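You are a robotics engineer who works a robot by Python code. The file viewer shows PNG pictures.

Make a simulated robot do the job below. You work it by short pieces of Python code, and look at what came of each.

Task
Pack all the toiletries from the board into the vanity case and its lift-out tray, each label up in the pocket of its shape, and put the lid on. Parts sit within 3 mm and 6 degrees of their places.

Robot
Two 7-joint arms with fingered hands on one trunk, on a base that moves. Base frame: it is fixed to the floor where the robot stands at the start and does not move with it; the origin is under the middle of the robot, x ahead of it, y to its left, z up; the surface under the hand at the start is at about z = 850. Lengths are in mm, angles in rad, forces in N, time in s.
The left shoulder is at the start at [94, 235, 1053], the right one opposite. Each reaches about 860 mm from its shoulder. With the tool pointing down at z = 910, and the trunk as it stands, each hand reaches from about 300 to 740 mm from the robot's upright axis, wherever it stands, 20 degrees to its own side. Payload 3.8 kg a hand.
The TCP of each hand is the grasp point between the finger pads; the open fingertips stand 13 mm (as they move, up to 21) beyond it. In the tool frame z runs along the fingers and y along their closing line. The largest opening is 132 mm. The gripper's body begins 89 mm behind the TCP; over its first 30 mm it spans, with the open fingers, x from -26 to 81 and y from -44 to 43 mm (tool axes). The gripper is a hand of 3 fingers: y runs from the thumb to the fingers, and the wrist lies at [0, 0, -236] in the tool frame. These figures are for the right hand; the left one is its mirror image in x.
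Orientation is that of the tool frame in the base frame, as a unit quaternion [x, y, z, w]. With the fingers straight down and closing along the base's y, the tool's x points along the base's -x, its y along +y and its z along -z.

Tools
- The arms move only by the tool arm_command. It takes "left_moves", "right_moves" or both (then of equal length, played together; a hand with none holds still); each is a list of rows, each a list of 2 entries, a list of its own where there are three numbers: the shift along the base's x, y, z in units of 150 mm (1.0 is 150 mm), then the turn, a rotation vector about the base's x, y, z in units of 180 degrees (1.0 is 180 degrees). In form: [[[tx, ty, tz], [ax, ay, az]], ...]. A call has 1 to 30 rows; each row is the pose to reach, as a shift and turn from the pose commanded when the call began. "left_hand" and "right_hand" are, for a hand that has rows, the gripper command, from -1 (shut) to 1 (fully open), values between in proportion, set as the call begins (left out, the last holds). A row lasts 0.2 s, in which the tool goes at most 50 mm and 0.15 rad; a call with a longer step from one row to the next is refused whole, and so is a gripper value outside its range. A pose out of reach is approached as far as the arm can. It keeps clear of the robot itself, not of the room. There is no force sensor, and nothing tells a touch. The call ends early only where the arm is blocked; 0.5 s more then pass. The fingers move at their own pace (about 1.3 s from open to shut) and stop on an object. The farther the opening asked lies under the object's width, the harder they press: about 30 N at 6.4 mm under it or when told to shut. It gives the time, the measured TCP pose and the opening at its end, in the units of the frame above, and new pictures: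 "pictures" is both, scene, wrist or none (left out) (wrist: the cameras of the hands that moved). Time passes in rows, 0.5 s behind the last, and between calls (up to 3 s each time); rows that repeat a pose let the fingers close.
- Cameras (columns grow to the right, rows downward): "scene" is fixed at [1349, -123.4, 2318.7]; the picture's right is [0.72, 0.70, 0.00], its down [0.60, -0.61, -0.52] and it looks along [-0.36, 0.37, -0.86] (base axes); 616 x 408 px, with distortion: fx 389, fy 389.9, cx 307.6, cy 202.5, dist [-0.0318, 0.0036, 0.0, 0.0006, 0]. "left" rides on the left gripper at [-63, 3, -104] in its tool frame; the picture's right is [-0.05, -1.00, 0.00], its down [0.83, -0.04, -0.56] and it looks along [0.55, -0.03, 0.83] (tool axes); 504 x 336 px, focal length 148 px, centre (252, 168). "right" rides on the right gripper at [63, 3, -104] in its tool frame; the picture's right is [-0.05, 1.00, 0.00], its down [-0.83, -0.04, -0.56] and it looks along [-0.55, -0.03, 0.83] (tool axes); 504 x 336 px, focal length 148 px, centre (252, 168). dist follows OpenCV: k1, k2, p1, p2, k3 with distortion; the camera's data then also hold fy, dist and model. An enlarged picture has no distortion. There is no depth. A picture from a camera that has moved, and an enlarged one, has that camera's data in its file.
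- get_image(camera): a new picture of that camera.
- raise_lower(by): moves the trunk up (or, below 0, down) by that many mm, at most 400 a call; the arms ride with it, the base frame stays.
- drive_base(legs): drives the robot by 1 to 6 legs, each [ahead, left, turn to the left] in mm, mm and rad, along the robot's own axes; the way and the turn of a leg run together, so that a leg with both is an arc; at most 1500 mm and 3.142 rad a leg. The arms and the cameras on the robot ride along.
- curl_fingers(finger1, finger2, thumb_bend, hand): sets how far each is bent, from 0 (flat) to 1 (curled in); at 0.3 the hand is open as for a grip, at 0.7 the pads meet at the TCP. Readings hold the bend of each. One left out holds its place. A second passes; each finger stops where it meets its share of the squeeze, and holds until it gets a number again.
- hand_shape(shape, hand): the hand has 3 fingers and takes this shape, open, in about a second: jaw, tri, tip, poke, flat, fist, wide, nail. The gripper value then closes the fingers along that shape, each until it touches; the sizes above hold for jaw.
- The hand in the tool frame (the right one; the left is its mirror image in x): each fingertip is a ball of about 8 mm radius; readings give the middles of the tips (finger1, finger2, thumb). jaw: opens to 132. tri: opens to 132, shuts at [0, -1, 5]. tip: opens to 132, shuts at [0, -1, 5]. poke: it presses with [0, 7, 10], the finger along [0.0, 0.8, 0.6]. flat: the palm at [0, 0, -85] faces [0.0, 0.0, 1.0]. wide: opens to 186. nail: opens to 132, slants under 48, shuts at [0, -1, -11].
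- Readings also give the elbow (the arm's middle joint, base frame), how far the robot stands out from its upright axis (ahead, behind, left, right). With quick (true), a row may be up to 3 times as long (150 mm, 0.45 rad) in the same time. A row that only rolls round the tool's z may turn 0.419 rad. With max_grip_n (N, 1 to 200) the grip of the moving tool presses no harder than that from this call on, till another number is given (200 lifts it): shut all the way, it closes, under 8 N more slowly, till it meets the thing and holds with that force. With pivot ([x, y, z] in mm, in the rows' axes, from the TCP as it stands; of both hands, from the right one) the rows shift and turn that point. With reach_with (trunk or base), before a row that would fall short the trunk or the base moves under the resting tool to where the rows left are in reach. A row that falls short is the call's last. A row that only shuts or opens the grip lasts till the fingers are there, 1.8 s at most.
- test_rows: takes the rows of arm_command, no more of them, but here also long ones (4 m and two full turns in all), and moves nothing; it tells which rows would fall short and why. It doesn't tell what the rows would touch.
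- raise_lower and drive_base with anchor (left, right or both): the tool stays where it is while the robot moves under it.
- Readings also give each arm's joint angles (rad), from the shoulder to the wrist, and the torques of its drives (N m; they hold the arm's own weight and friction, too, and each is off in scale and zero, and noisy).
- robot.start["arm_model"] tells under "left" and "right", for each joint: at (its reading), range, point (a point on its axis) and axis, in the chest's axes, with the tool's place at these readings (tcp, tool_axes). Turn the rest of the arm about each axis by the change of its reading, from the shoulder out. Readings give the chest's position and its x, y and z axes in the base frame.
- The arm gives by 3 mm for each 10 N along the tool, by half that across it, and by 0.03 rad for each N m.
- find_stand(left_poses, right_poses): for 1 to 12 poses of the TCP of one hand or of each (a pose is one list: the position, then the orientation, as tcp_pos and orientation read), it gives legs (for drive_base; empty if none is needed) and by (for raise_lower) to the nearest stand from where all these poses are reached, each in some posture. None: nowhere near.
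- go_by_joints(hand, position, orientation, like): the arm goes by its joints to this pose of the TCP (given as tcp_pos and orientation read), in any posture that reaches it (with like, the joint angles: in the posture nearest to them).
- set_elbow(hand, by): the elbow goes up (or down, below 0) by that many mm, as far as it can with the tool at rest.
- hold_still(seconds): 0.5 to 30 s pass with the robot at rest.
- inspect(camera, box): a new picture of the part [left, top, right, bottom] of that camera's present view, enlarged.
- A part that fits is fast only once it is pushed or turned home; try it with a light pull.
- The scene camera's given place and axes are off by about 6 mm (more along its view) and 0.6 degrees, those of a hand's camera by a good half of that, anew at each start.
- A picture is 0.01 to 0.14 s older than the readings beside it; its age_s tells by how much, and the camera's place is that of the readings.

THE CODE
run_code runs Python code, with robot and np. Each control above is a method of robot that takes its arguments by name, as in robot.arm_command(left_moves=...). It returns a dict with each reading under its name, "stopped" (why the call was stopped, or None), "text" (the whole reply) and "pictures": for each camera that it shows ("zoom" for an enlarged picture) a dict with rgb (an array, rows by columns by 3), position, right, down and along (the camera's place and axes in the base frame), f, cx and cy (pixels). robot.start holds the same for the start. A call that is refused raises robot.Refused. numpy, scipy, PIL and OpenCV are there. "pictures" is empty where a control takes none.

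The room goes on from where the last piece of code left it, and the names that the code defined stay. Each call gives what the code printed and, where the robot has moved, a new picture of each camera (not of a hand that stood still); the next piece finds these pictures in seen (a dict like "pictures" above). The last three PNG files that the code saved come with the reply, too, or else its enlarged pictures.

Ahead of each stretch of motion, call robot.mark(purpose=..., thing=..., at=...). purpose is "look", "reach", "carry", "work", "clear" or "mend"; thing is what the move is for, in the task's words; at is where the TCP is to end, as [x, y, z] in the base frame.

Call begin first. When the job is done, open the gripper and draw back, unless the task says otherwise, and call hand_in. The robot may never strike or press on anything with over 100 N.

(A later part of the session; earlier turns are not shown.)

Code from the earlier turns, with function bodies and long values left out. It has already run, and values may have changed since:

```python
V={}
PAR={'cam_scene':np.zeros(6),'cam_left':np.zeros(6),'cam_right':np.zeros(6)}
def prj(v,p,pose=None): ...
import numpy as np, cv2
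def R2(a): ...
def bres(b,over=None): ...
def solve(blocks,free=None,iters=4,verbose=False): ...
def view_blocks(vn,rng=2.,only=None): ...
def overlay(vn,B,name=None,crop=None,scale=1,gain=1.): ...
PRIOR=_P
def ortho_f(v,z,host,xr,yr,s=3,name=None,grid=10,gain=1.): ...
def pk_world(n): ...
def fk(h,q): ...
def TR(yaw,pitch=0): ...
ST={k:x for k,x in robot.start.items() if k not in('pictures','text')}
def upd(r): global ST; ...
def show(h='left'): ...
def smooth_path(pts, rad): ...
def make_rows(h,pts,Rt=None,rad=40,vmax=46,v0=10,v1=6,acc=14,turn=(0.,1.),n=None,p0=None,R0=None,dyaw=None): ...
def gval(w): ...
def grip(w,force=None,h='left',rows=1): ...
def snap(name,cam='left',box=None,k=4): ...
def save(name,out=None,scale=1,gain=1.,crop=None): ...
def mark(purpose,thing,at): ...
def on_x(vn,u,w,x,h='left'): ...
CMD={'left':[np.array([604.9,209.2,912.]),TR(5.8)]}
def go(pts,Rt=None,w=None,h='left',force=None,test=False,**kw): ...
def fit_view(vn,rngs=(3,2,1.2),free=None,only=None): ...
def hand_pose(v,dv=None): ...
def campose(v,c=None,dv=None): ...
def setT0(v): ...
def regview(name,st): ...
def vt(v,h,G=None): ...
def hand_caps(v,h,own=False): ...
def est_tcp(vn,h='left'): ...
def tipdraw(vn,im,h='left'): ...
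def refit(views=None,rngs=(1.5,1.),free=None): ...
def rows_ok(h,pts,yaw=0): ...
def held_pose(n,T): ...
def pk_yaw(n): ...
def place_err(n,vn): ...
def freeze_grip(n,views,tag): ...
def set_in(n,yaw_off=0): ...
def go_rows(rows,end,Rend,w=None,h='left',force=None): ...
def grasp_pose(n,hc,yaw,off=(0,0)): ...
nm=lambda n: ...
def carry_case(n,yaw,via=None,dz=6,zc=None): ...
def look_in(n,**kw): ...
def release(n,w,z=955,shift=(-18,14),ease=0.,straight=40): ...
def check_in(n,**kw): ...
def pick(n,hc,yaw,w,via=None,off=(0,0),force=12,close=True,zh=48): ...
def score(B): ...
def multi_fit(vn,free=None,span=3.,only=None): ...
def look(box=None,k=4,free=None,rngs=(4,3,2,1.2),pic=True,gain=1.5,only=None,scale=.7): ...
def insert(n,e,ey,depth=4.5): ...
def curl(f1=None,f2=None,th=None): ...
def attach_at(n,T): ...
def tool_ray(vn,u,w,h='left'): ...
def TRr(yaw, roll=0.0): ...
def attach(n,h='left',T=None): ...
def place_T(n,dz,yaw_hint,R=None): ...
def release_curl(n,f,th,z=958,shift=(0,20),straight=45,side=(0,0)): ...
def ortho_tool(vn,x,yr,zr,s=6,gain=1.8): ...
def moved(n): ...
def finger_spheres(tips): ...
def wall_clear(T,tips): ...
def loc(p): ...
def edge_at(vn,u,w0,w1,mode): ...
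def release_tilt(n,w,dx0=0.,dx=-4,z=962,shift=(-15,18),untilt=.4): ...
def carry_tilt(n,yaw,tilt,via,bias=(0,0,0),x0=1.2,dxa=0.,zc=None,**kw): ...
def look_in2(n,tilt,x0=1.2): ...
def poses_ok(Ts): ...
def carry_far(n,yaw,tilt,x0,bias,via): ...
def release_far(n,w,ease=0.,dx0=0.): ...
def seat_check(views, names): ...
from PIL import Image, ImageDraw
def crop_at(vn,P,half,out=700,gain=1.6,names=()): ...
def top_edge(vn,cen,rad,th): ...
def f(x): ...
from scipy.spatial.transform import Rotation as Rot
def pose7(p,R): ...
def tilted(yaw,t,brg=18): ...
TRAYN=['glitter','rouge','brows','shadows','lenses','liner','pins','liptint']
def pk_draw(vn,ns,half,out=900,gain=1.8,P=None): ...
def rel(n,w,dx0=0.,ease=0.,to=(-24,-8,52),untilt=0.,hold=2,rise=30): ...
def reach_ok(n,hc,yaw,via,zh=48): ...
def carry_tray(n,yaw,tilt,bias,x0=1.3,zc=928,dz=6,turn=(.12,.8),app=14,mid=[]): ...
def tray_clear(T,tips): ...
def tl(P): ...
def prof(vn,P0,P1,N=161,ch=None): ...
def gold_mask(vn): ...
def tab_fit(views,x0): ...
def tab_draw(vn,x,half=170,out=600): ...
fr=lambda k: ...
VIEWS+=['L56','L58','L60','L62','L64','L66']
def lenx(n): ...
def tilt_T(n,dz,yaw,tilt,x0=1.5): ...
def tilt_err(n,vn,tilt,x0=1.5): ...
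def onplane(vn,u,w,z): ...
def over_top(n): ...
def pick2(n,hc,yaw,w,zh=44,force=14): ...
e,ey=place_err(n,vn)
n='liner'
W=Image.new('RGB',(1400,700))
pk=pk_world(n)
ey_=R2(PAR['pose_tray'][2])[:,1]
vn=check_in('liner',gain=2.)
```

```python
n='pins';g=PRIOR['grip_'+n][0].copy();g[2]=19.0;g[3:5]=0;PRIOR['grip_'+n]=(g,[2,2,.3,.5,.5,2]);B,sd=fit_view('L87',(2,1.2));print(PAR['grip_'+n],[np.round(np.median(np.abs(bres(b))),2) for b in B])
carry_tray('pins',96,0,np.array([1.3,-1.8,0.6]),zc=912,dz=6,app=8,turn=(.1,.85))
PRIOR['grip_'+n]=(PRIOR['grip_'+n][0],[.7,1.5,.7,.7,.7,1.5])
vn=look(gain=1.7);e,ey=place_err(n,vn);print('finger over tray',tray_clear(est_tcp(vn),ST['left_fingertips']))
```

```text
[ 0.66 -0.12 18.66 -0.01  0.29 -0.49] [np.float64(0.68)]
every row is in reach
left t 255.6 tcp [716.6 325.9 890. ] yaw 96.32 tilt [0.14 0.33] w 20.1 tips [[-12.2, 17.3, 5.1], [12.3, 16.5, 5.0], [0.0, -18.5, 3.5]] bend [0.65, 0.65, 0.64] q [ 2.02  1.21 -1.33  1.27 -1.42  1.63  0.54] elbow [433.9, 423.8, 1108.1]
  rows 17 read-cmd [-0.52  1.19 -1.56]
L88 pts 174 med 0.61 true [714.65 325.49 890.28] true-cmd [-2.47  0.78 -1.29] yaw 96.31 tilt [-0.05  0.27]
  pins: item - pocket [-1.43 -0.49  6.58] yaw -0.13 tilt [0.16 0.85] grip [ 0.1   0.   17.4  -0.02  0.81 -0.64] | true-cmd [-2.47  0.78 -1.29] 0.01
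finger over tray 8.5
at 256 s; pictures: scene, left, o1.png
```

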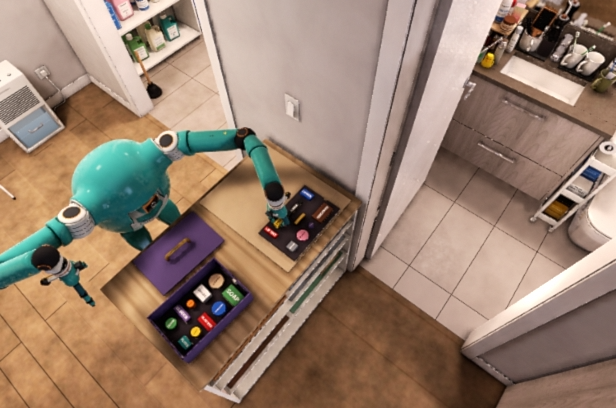

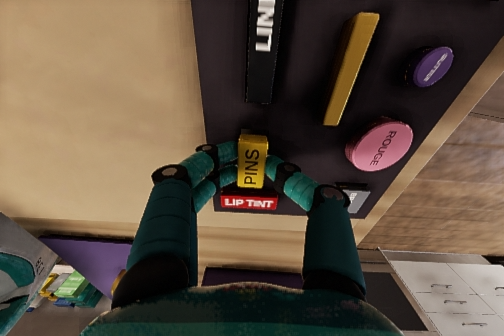

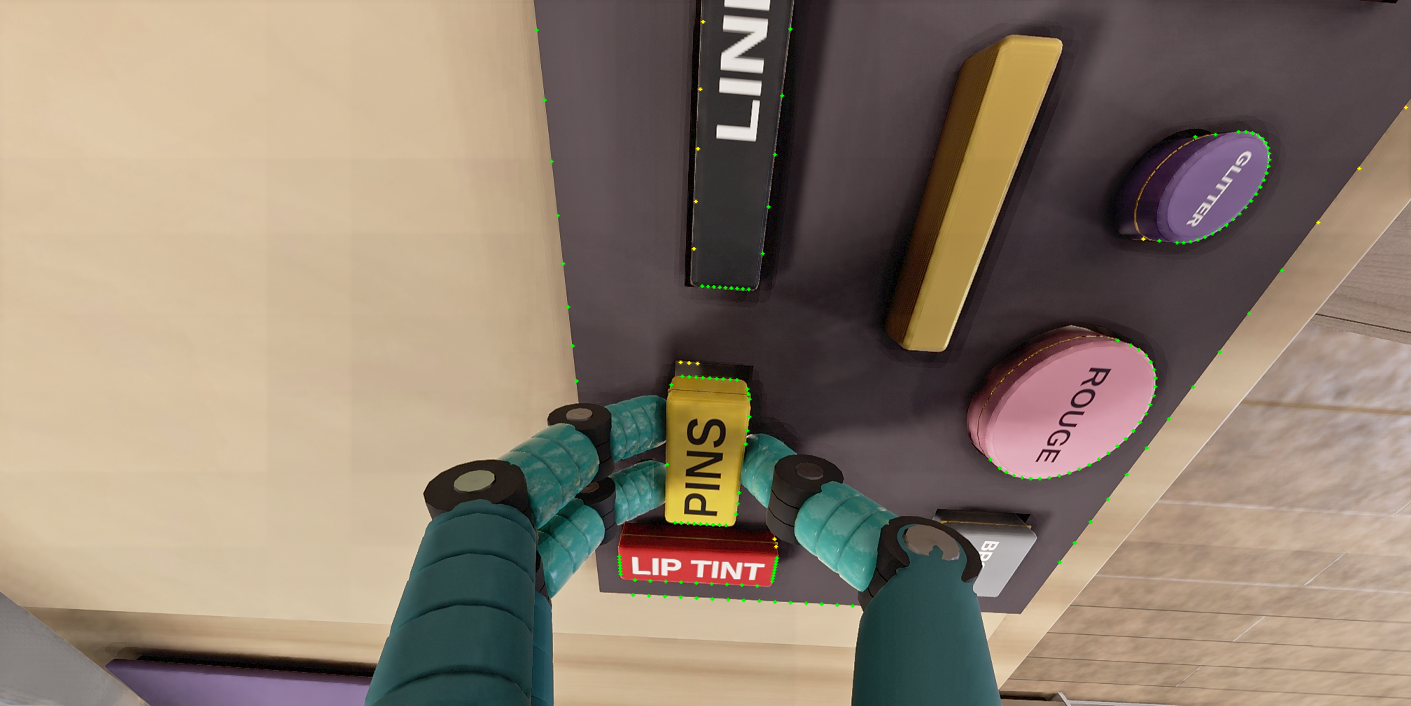

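```python
c,R=CMD['left'];d=np.array([1.15,0.5,0]);R1=R2(.1)@R;rv=[0,0,.1/180]
go_rows([[list((d+[0,0,z])/150),rv] for z in (-2.5,-4.5,-5.9)],c+d+[0,0,-5.9],R1)
n='pins';vn=look(gain=1.7,pic=False);e2,ey2=place_err(n,vn);print('finger over tray',tray_clear(est_tcp(vn),ST['left_fingertips']))
pk_draw(vn,[n],150,out=900,gain=2.4,P=pk_world(n)+[0,0,6]).save('a1.png')
```

```text
left t 256.7 tcp [718.8 326.4 884.5] yaw 96.32 tilt [0.22 0.42] w 20.1 tips [[-12.2, 17.3, 5.1], [12.3, 16.5, 5.0], [0.0, -18.5, 3.5]] bend [0.65, 0.65, 0.64] q [ 2.    1.21 -1.34  1.26 -1.43  1.62  0.53] elbow [437.1, 421.5, 1104.3]
  rows 3 read-cmd [ 0.53  1.19 -1.16]
L89 pts 171 med 0.56 true [716.98 327.16 884.18] true-cmd [-1.29  1.95 -1.48] yaw 96.29 tilt [-0.01  0.24]
  pins: item - pocket [0.92 1.09 0.34] yaw -0.20 tilt [0.12 0.74] grip [ 0.21 -0.01 17.54 -0.05  0.74 -0.69] | true-cmd [-1.29  1.95 -1.48] -0.10
finger over tray 2.4
at 257 s; pictures: scene, left, a1.png
```

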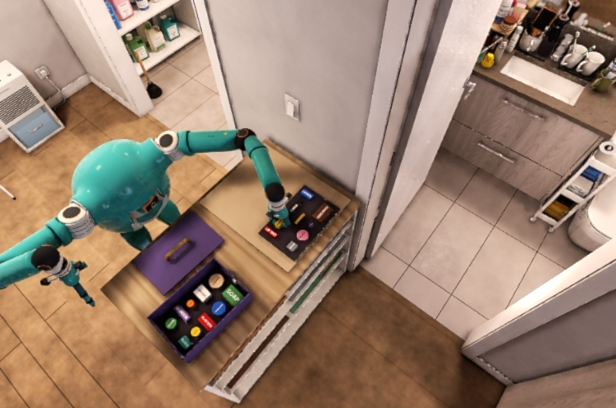

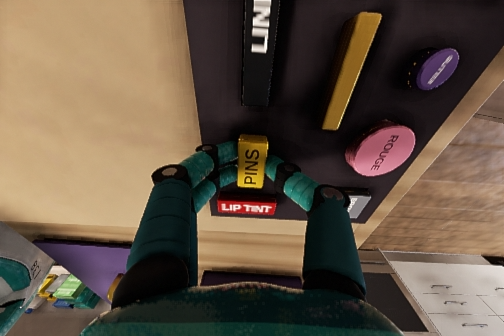

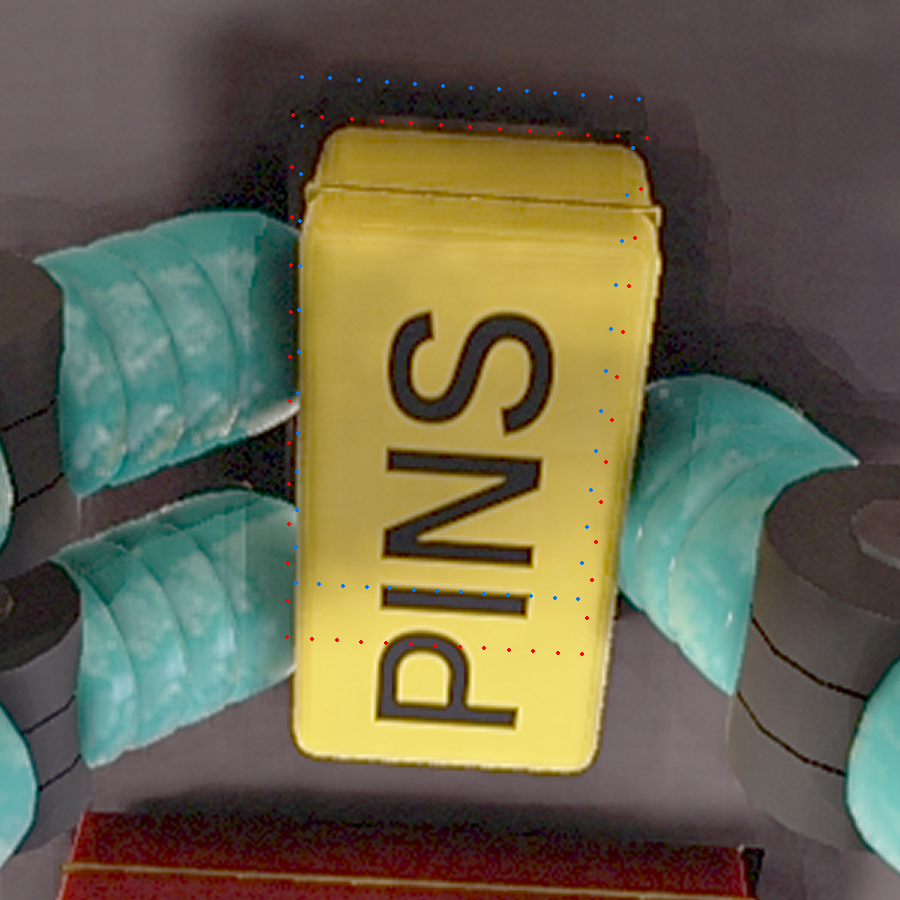

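```python
c,R=CMD['left'];d=np.array([-0.8,-0.8,0.])
go_rows([[list(d/150),[0,0,0]]],c+d,R)
n='pins';vn=look(gain=1.7,pic=False);e2,ey2=place_err(n,vn)
pk_draw(vn,[n],150,out=700,gain=2.4,P=pk_world(n)+[0,0,6]).save('a1.png')
```

```text
left t 257.1 tcp [717.5 325.9 885.4] yaw 96.32 tilt [0.22 0.42] w 20.1 tips [[-12.2, 17.3, 5.1], [12.3, 16.5, 5.0], [0.0, -18.5, 3.5]] bend [0.65, 0.65, 0.64] q [ 2.    1.21 -1.33  1.27 -1.43  1.62  0.54] elbow [437.1, 421.5, 1104.3]
  rows 1 read-cmd [ 0.03  1.49 -0.26]
L90 pts 171 med 0.61 true [716.18 326.94 884.44] true-cmd [-1.29  2.53 -1.22] yaw 96.30 tilt [-0.01  0.22]
  pins: item - pocket [0.14 0.87 0.61] yaw -0.18 tilt [0.1  0.75] grip [ 0.2  -0.02 17.53 -0.04  0.74 -0.68] | true-cmd [-1.29  2.53 -1.22] -0.09
at 257 s; pictures: scene, a1.png
```

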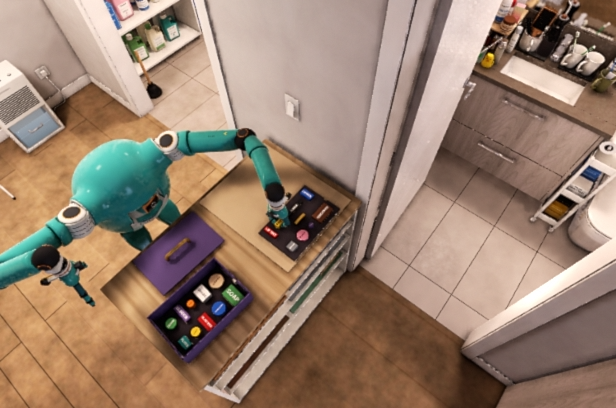

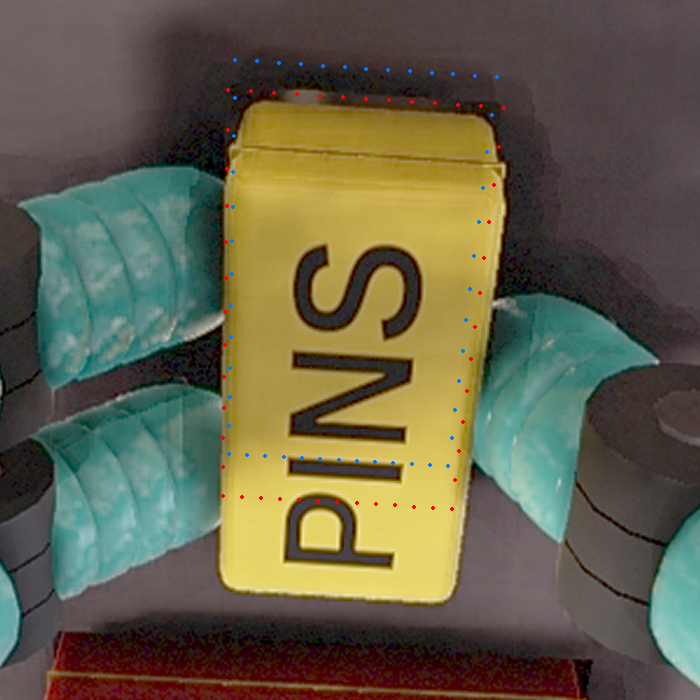

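```python
rel('pins',38,ease=0.0,to=(8,14,44),hold=3,rise=28)
vn=check_in('pins',gain=1.8);seat_check([vn],['pins'])
sv=snap('S91','scene',[245,165,355,275],6);save('S91','a2',scale=1.2,gain=1.3)
```

```text
left t 259.6 tcp [725.7 340.4 929.3] yaw 96.32 tilt [0.14 0.33] w 37.3 tips [[-11.8, 26.7, 5.3], [11.4, 26.6, 6.0], [-0.3, -28.0, 3.9]] bend [0.58, 0.58, 0.59] q [ 2.08  1.19 -1.32  1.15 -1.42  1.72  0.46] elbow [438.8, 413.2, 1120.5]
  rows 6 read-cmd [ 0.23  1.99 -0.36]
L91 pts 181 med 0.47 true [723.47 340.72 928.17] true-cmd [-2.    2.31 -1.49] yaw 96.32 tilt [-0.19  0.22]
   pins in pocket offset [-0.29 -0.17] yaw 90.09096836785704 resid [1.18]
pins       pts  29 offset [-0.47  2.97] dz 4.67 tilt [1.   0.14] res 0.11
at 260 s; pictures: scene, left, o1.png, a2.png
```

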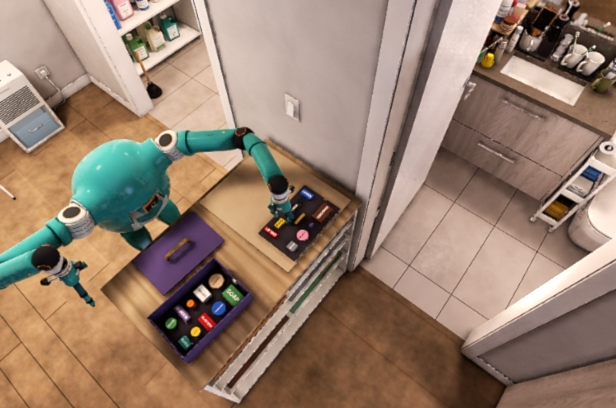

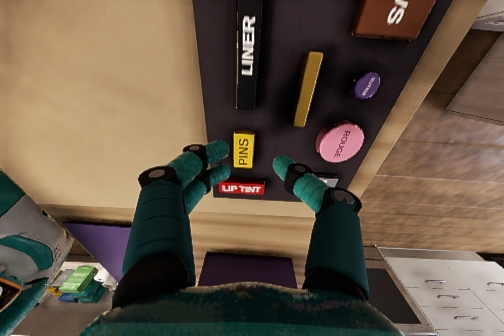

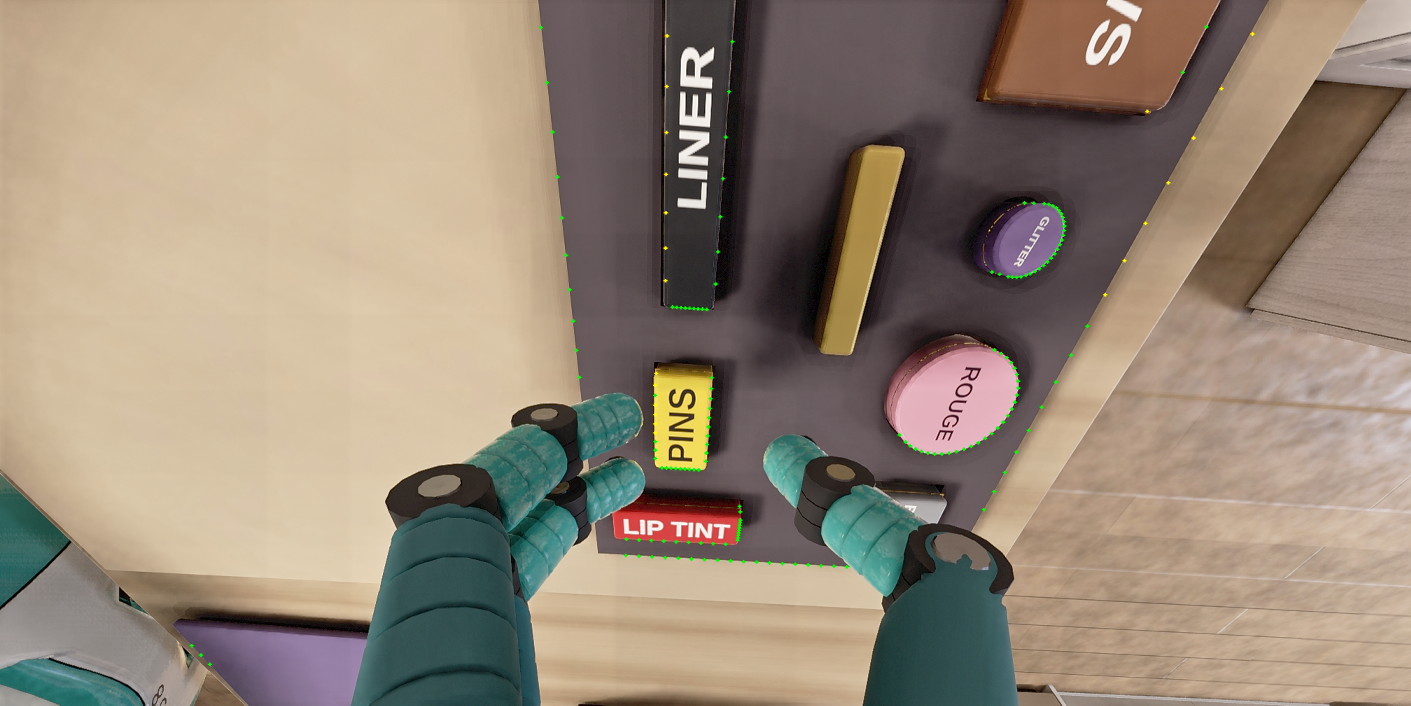

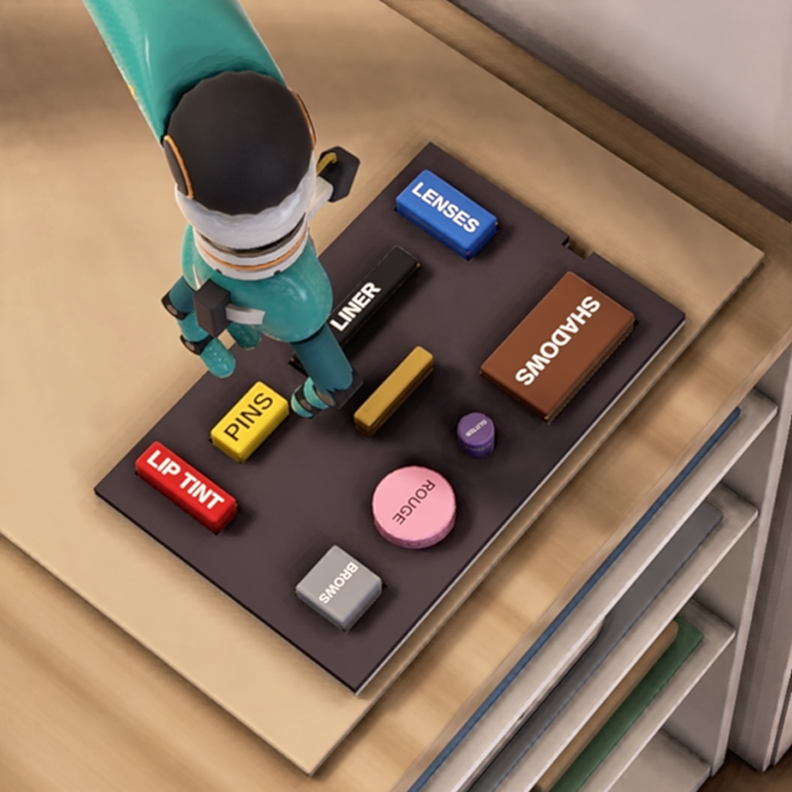

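```python
seat_check(['L91','S91'],TRAYN)
seat_check(['L91','S91','L86','L88','L82','L78','L71','L66'],['glitter','rouge','brows'])
W=Image.new('RGB',(1400,700))
W.paste(crop_at('L91',pk_world('pins')+[0,0,5],110,gain=2.2,names=['pins']),(0,0));W.paste(crop_at('S91',pk_world('pins')+[0,-20,5],85,gain=1.8,names=['pins','liptint']),(700,0));W.save('a1.png')
```

```text
glitter    pts  58 offset [-1.9  -0.45] dz 0.40 tilt [0.02 1.93] res 0.13
rouge      pts  55 offset [-0.16 -0.57] dz 0.49 tilt [0.02 0.61] res 0.17
brows      pts  20 offset [-1.45 -0.94] dz 0.43 tilt [-0.22  0.13] res 0.03
shadows    pts  23 offset [-1.31 -1.11] dz 1.76 tilt [1.29 0.39] res 0.12
lenses     pts  20 offset [-0.92  0.57] dz 0.59 tilt [ 0.38 -0.85] res 0.05
liner      pts  35 offset [ 0.26 -0.08] dz 3.72 tilt [-9.05  0.6 ] res 0.23
pins       pts  49 offset [-0.65  0.92] dz 1.59 tilt [3.24 1.23] res 0.35
liptint    pts  42 offset [-1.09  0.86] dz 0.79 tilt [0.76 0.04] res 0.11
glitter    pts 175 offset [-1.41 -0.63] dz 0.10 tilt [-0.54  0.93] res 0.30
rouge      pts 141 offset [ 0.15 -0.6 ] dz 0.20 tilt [0.07 0.23] res 0.37
brows      pts  78 offset [-1.14 -0.44] dz 0.78 tilt [2.19 0.67] res 0.36
at 260 s; pictures: a1.png
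```

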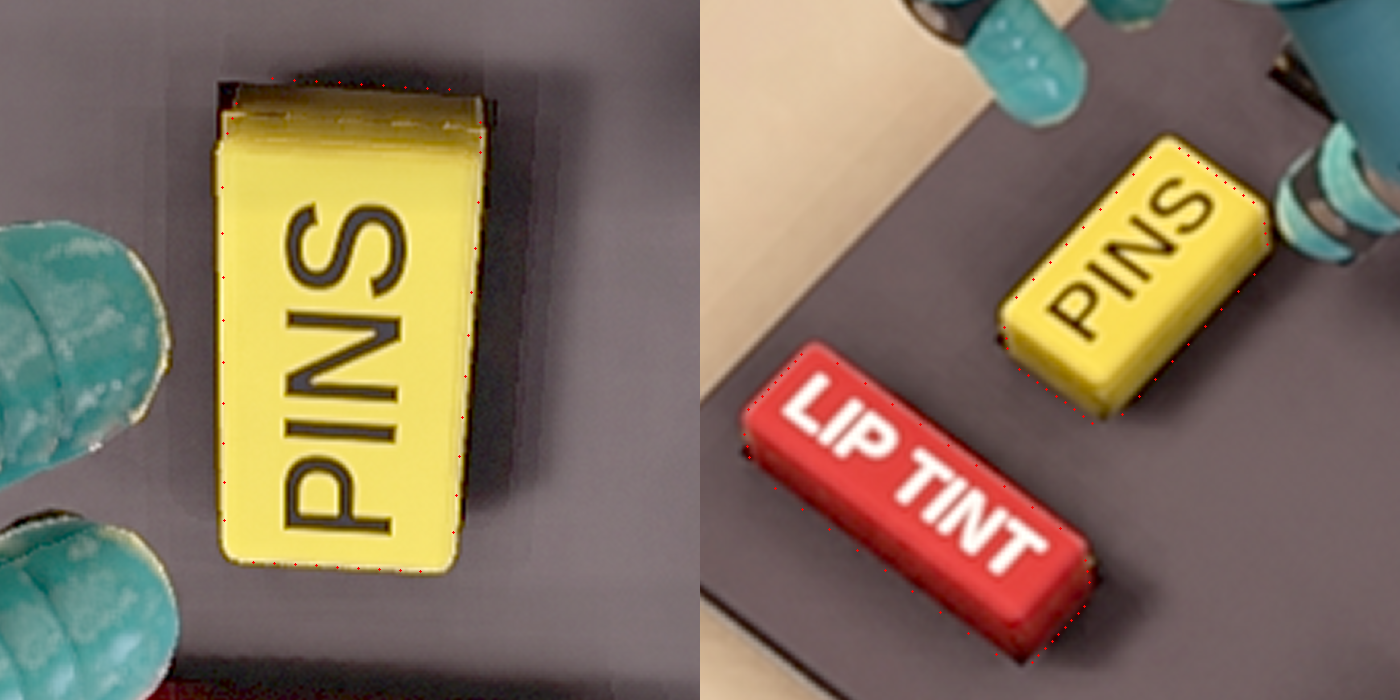

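```python
seat_check(['L86','L88','L89','L91'],['liner'])
seat_check(['L84','L85','L86','L78','L71','L76','S91'],['shadows'])
seat_check(['L84','L85','L86','L78','S91'],['lenses'])
ey_=R2(PAR['pose_tray'][2])[:,1];pk=pk_world('liner')
W=Image.new('RGB',(1500,500))
W.paste(crop_at('L86',pk+ey_*40+[0,0,5],90,out=500,gain=2.6,names=['liner']),(0,0));W.paste(crop_at('L88',pk-ey_*42+[0,0,5],110,out=500,gain=2.6,names=['liner']),(500,0));W.paste(crop_at('S91',pk+[0,0,5],90,out=500,gain=2.2,names=['liner']),(1000,0));W.save('a1.png')
```

```text
liner      pts  77 offset [0.39 1.33] dz 1.90 tilt [2.18 0.18] res 0.66
shadows    pts 152 offset [-1.46 -0.92] dz 0.62 tilt [-0.06  0.65] res 0.65
lenses     pts 117 offset [-0.74  0.09] dz 0.13 tilt [0.23 0.5 ] res 0.49
at 260 s; pictures: a1.png
```

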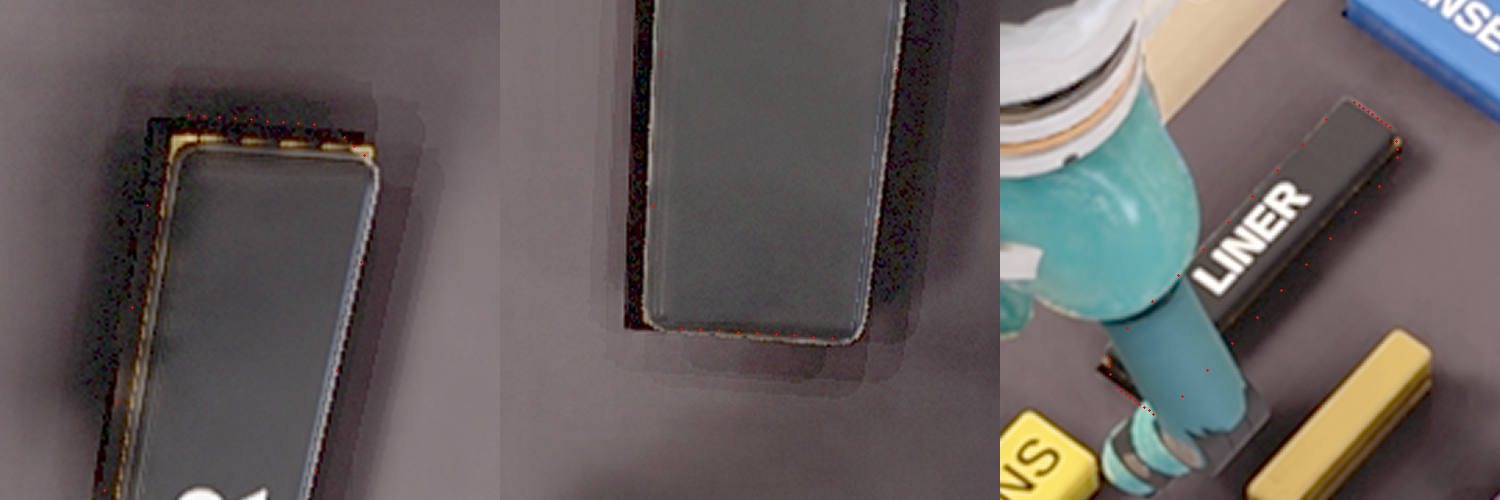

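```python
new=['L71','L73','L76','L78','L80','L82','L84','L86','L88','L91']
allv=list(dict.fromkeys(VIEWS+new+['S91']))
fr=lambda k:k in('pose_tray','dim_tray') or (k.startswith('dv_') and k[3:] in new+['L55','L56','L58','L60','L62','L64','L66']) or (k.startswith(('in_','dim_')) and k.split('_')[1] in TRAYN)
old={k:PAR[k].copy() for k in PAR if fr(k)}
B,sd=refit(allv,(2,1.3),free=fr)
for k in old:
    if not k.startswith('dv_'): print(k,PAR[k],PAR[k]-old[k])
for k in new+['S91']: print(k,np.round(np.median(np.abs(np.concatenate([bres(b) for b in B if b['vn']==k]))),2),[(b['n'],np.round(np.mean(bres(b)),2)) for b in B if b['vn']==k and b['kind']=='outline'])
TAB=tab_fit(['L55','L57','L58','L60','L73','L76','L78','L80','L82','L88','L91'],[0,0,10,60,18])
ortho_f(V['L86'],PAR['pose_tray'][3],'tray',(0,55),(130,165),s=14,name='a1',grid=5,gain=1.8);
```

```text
dim_shadows [85.48 49.74 17.47] [0.38 0.37 0.47]
dim_liner [96.68 17.48 18.31] [ 0.02  0.12 -0.08]
dim_lenses [56.58 28.69 19.3 ] [0.05 0.09 0.08]
dim_liptint [61.39 18.63 20.1 ] [ 0.04 -0.01  0.02]
dim_rouge [46.67 18.57] [0.08 0.02]
dim_pins [43.47 22.6  18.17] [0.05 0.22 0.04]
dim_brows [34.75 34.71 18.38] [0.11 0.1  0.01]
dim_glitter [20.91 21.54] [0.14 0.02]
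pose_tray [763.8  396.78   5.8  866.41] [-0.04  0.08 -0.01  0.11]
dim_tray [196.84 306.35] [-0.16 -0.21]
in_glitter [53.55  9.36 -0.02] [ 0.05 -0.18 -0.03]
in_rouge [ 54.94 -48.55  -0.01] [-0.05 -0.05 -0.  ]
in_brows [  53.73 -113.85   -0.06] [ 0.15 -0.   -0.07]
in_shadows [53.42 86.36 89.9 ] [-0.14 -0.18 -0.14]
in_lenses [-55.3  115.98  -0.71] [ 0.11 -0.05 -0.13]
in_liptint [ -55.42 -120.84    0.21] [ 0.25  0.04 -0.06]
in_liner [-53.95  29.37  90.13] [ 0.03 -0.38 -0.07]
in_pins [-54.99 -65.72  90.19] [0.04 0.08 0.1 ]
L71 0.25 [('tray', np.float64(0.11))]
L73 0.25 [('tray', np.float64(-0.22))]
L76 0.25 [('tray', np.float64(-0.02))]
L78 0.22 [('tray', np.float64(-0.06))]
L80 0.23 [('tray', np.float64(0.07))]
L82 0.34 [('tray', np.float64(0.33)), ('lid', np.float64(-0.06))]
L84 0.37 [('tray', np.float64(0.19))]
L86 0.52 [('tray', np.float64(0.04))]
L88 0.49 [('tray', np.float64(0.51))]
L91 0.43 [('tray', np.float64(0.48)), ('lid', np.float64(0.23))]
S91 0.47 [('tray', np.float64(-0.5))]
517 [-0.    0.15 10.94 58.22 17.53] 2.605461575972736
502 [-0.01  0.1  11.03 58.19 17.49] 2.304454221675943
500 [-0.11  0.1  11.2  58.05 17.49] 1.951412027163382
470 [-0.12  0.04 11.28 57.82 17.51] 1.7298279736247348
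459 [-0.1   0.05 11.39 57.84 17.47] 1.5840101450888393
at 260 s; pictures: a1.png
```

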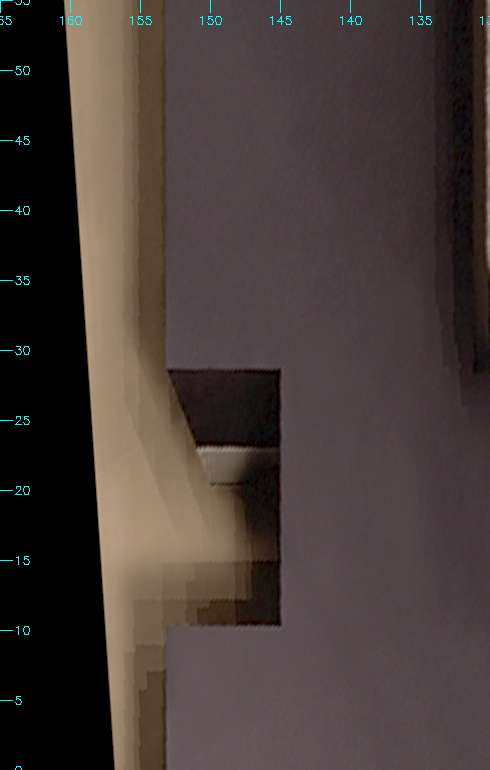

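```python
sv=snap('S92','scene',[140,250,260,370],6)
def cl(P):
    h=PAR['pose_case'];return np.asarray(P,float)@R2(h[2]).T+[h[0],h[1],0]
def wall_view(vn,axis,pos,ur,zr,s=6,gain=2.):
    v=V[vn];us=np.arange(ur[0],ur[1],1/s);zs=np.arange(zr[1],zr[0],-1/s);U,Zz=np.meshgrid(us,zs)
    L=np.stack([U,0*U+pos,Zz],-1) if axis=='y' else np.stack([0*U+pos,U,Zz],-1);uv=prj(v,cl(L)).astype(np.float32)
    im=cv2.remap(v['rgb'],uv[...,0],uv[...,1],cv2.INTER_CUBIC);im=(255*(im/255.)**(1/gain)).astype(np.uint8)
    for g in range(int(np.ceil(ur[0]/10))*10,int(ur[1])+1,10): c_=int((g-ur[0])*s);cv2.line(im,(c_,0),(c_,10),(0,255,255),1);cv2.putText(im,str(g),(c_-10,22),0,.4,(0,255,255),1)
    for g in range(int(np.ceil(zr[0]/10))*10,int(zr[1])+1,10): r_=int((zr[1]-g)*s);cv2.line(im,(0,r_),(10,r_),(0,255,255),1);cv2.putText(im,str(g),(12,r_+4),0,.4,(0,255,255),1)
    return im
yw=PAR['dim_case'][1]/2-4
for k in V:
    if k[0]=='L':
        o,R=campose(V[k]);P=cl([[20,yw,900]]);q=(P[0]-o)@R
        if q[2]>30:
            u=prj(V[k],P)[0];h_,w_=V[k]['rgb'].shape[:2];lo=(o-cl([[0,0,0]])[0])@R2(PAR['pose_case'][2])
            if 0<u[0]<w_ and 0<u[1]<h_ and lo[1]<yw: print(k,u.round(),lo.round())
save('S92','a2',scale=1.2,gain=1.6)
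Image.fromarray(np.vstack([wall_view('S92','y',yw,(-105,105),(855,935),s=5),wall_view('S92','y',yw-6,(-105,105),(855,935),s=5)])).save('a1.png')
```

```text
L3 [591. 463.] [  71.   34. 1077.]
L4 [434. 347.] [  71.   31. 1077.]
L5 [173. 742.] [111. -14. 994.]
L7 [294. 659.] [ 109.  -17. 1024.]
L9 [491. 746.] [ 114.   43. 1001.]
L10 [202. 711.] [113.  43. 987.]
L11 [662. 574.] [  96.   59. 1057.]
L13 [147. 235.] [ 23.  38. 999.]
L15 [555. 212.] [  15.   59. 1057.]
L19 [ 82. 215.] [  21.  -39. 1056.]
L23 [310. 234.] [  21.    5. 1058.]
at 260 s; pictures: a2.png, a1.png
```

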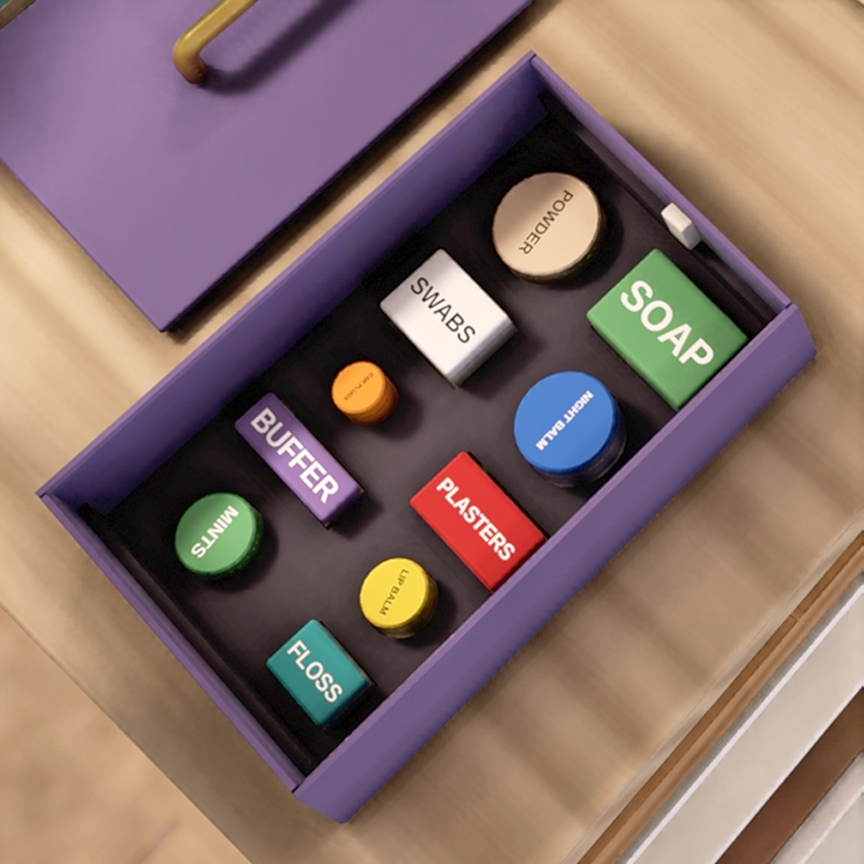

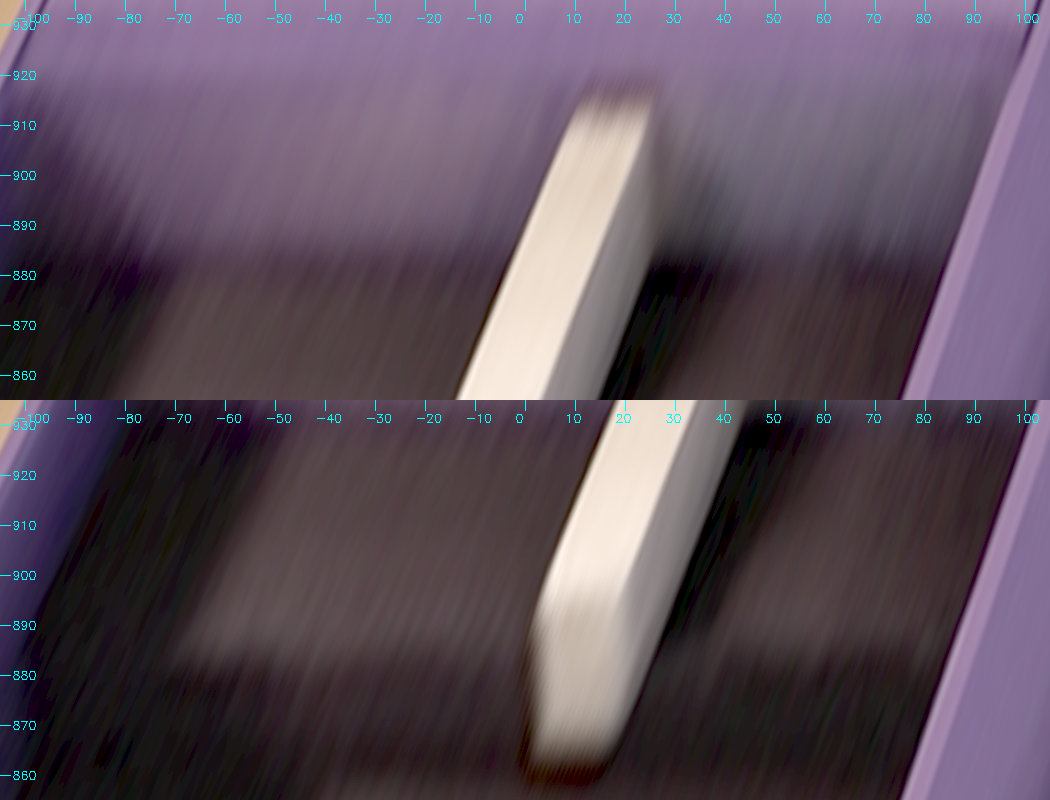

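```python
ims=[np.hstack([wall_view(k,'y',yw,(-20,60),(855,935),s=6),wall_view(k,'y',yw-8,(-20,60),(855,935),s=6)]) for k in ['L11','L15']]
Image.fromarray(np.vstack(ims)).save('a1.png')
```

```text
at 260 s; pictures: a1.png
```

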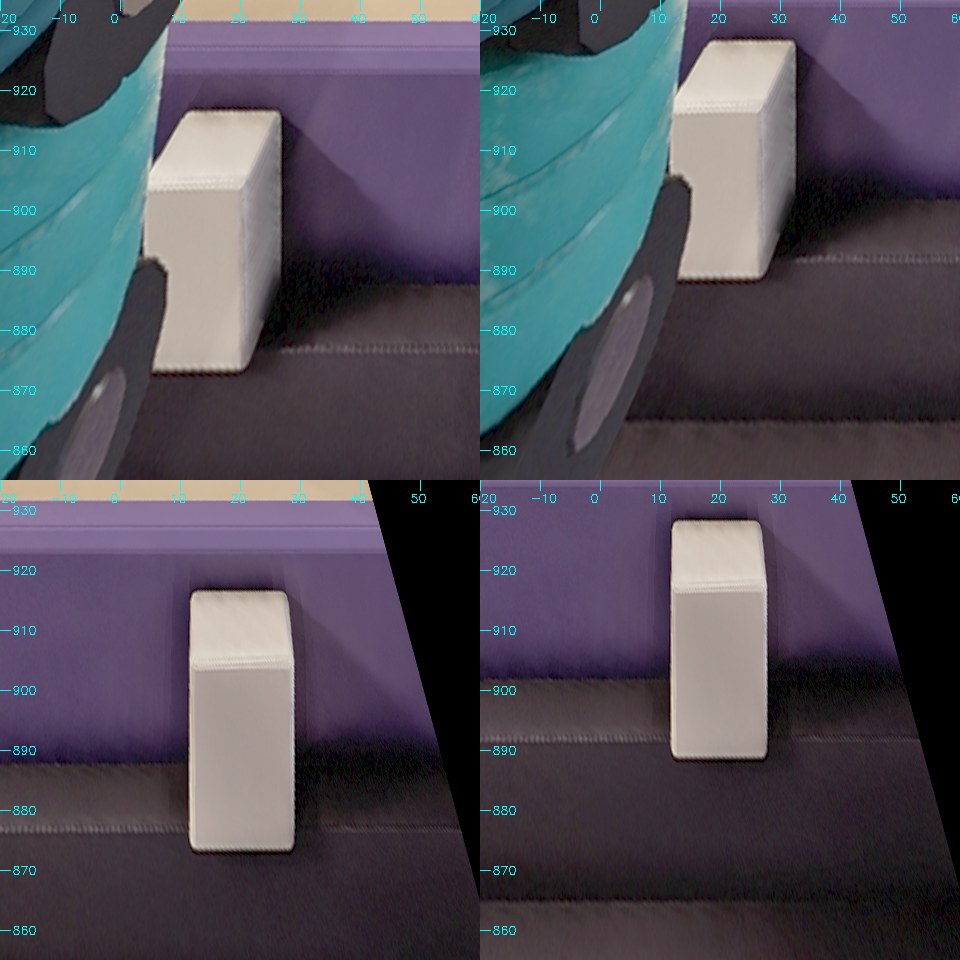

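```python
h=PAR['pose_tray'];R=TR(h[2]+90-0.1);p=np.array([h[0],h[1],h[3]+18.7])+[1.6,-2.0,0.8]
mark('reach','lift-out tray',p)
c=CMD['left'][0];pts=[[p[0]-3,p[1]-4,c[2]-2],p]
print(poses_ok([(np.array(pts[0]),R),(p,R),(p+[-4,-12,60],R),(p+[-6,-70,92],R)]))
go(pts,R,rad=26,turn=(0,.5),v0=12)
vn=look(gain=1.7);T=est_tcp(vn);print('TCP in tray frame',(T[0]-[h[0],h[1],h[3]])@R2(h[2]),'finger over tray',tray_clear(T,ST['left_fingertips']))
```

```text
ok
left t 261.1 tcp [765.4 397.8 885.1] yaw 95.84 tilt [0.06 0.41] w 37.6 tips [[-11.8, 26.7, 5.3], [11.8, 27.0, 5.1], [-0.3, -28.0, 3.9]] bend [0.58, 0.58, 0.59] q [ 2.02  1.05 -1.34  0.73 -1.48  1.66  0.15] elbow [471.1, 380.7, 1096.6]
  rows 5 read-cmd [ 0.    3.02 -0.81]
L92 pts 144 med 0.50 true [763.41 397.13 884.49] true-cmd [-1.99  2.35 -1.41] yaw 96.03 tilt [0.15 0.23]
TCP in tray frame [-0.36  0.39 18.09] finger over tray 2.4
at 261 s; pictures: scene, left, o1.png
```

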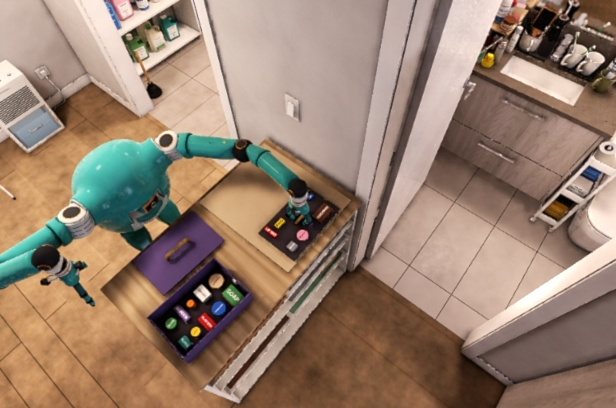

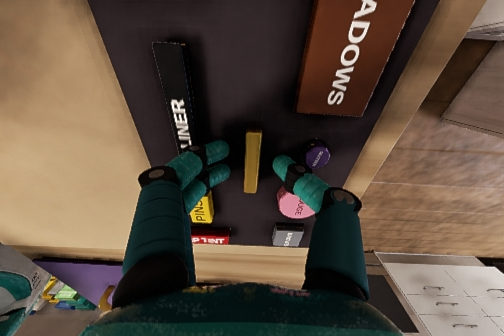

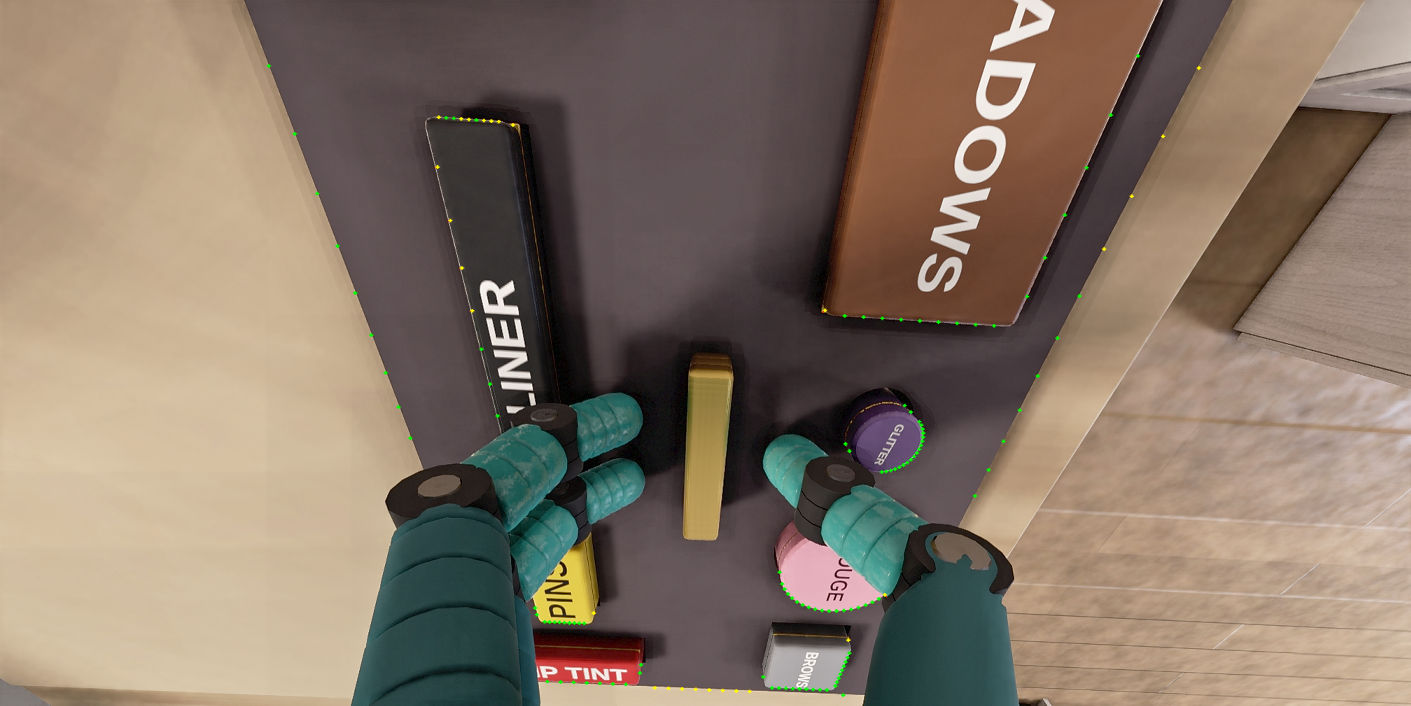

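```python
r=upd(robot.arm_command(left_moves=[[[0,0,0],[0,0,0]]]*3,left_hand=-1,max_grip_n=30));show('left')
vn=look(gain=1.7,pic=False);T=est_tcp(vn);h=PAR['pose_tray'];print('TCP in tray frame',(T[0]-[h[0],h[1],h[3]])@R2(h[2]));TG0=T;VG0=vn
c,R=CMD['left'];mark('carry','lift-out tray',[775.1,-123,918.5])
go_rows([[[0,0,z/150],[0,0,0]] for z in (2,5,9,13)],c+[0,0,13],R)
def tray_in_hand(name,pic=True,box=None):
    # fits the hand's pose against the tray's own marks, as if the tray still lay on the board
    v=snap(name,box=box,k=4);v['Treal']=v['T0'];v['T0']=TG[0];PRIOR['dv_'+name]=(np.zeros(6),[3,3,4,40,40,30])
    for rng in (8,5,3,2,1.3):
        B=[b for b in view_blocks(name,rng) if b['n'] in TRAYN or b['n']=='tray'];solve(B,lambda k:k=='dv_'+name)
    if pic: overlay(name,B,'o1',scale=.7,gain=1.7)
    p,R=est_tcp(name);h=PAR['pose_tray'];G=(R.T@(np.array([h[0],h[1],h[3]])-p),R.T@R2(h[2]))
    print(name,'pts',sum(len(b['obs']) for b in B),'med %.2f'%np.median(np.abs(np.concatenate([bres(b) for b in B]))),'tray top centre in tool',G[0],'rot vs nominal',np.degrees(Rot.from_matrix(TR(90)@G[1]).as_rotvec()))
    return G
TG=[TG0];print('at grip: tray in tool',TG0[1].T@(np.array([h[0],h[1],h[3]])-TG0[0]),np.degrees(Rot.from_matrix(TR(90)@TG0[1].T@R2(h[2])).as_rotvec()))
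G=tray_in_hand('T1')
```

```text
left t 262.9 tcp [764.2 397.5 884.2] yaw 95.84 tilt [-0.02  0.32] w 8.0 tips [[-11.6, 11.0, 4.6], [12.1, 11.4, 4.4], [0.3, -12.4, 2.6]] bend [0.69, 0.69, 0.67] q [ 2.02  1.05 -1.34  0.74 -1.48  1.66  0.15] elbow [471.1, 380.7, 1096.6]
L93 pts 133 med 0.54 true [763.25 397.06 883.82] true-cmd [-2.15  2.28 -2.09] yaw 96.03 tilt [0.13 0.21]
TCP in tray frame [-0.52  0.34 17.41]
left t 264.1 tcp [766.3 397.4 898.4] yaw 96.00 tilt [0.22 0.42] w 7.9 tips [[-11.6, 11.0, 4.6], [12.1, 11.4, 4.4], [0.3, -12.4, 2.6]] bend [0.69, 0.69, 0.67] q [ 2.05  1.04 -1.34  0.72 -1.48  1.68  0.15] elbow [473.3, 379.5, 1101.6]
  rows 4 read-cmd [ 0.9   2.62 -0.51]
at grip: tray in tool [ 0.39 -0.58 17.41] [-0.15 -0.2  -0.23]
T1 pts 132 med 0.51 tray top centre in tool [ 0.34 -0.66 17.56] rot vs nominal [-0.08 -0.63 -0.2 ]
at 264 s; pictures: scene, left, o1.png
```

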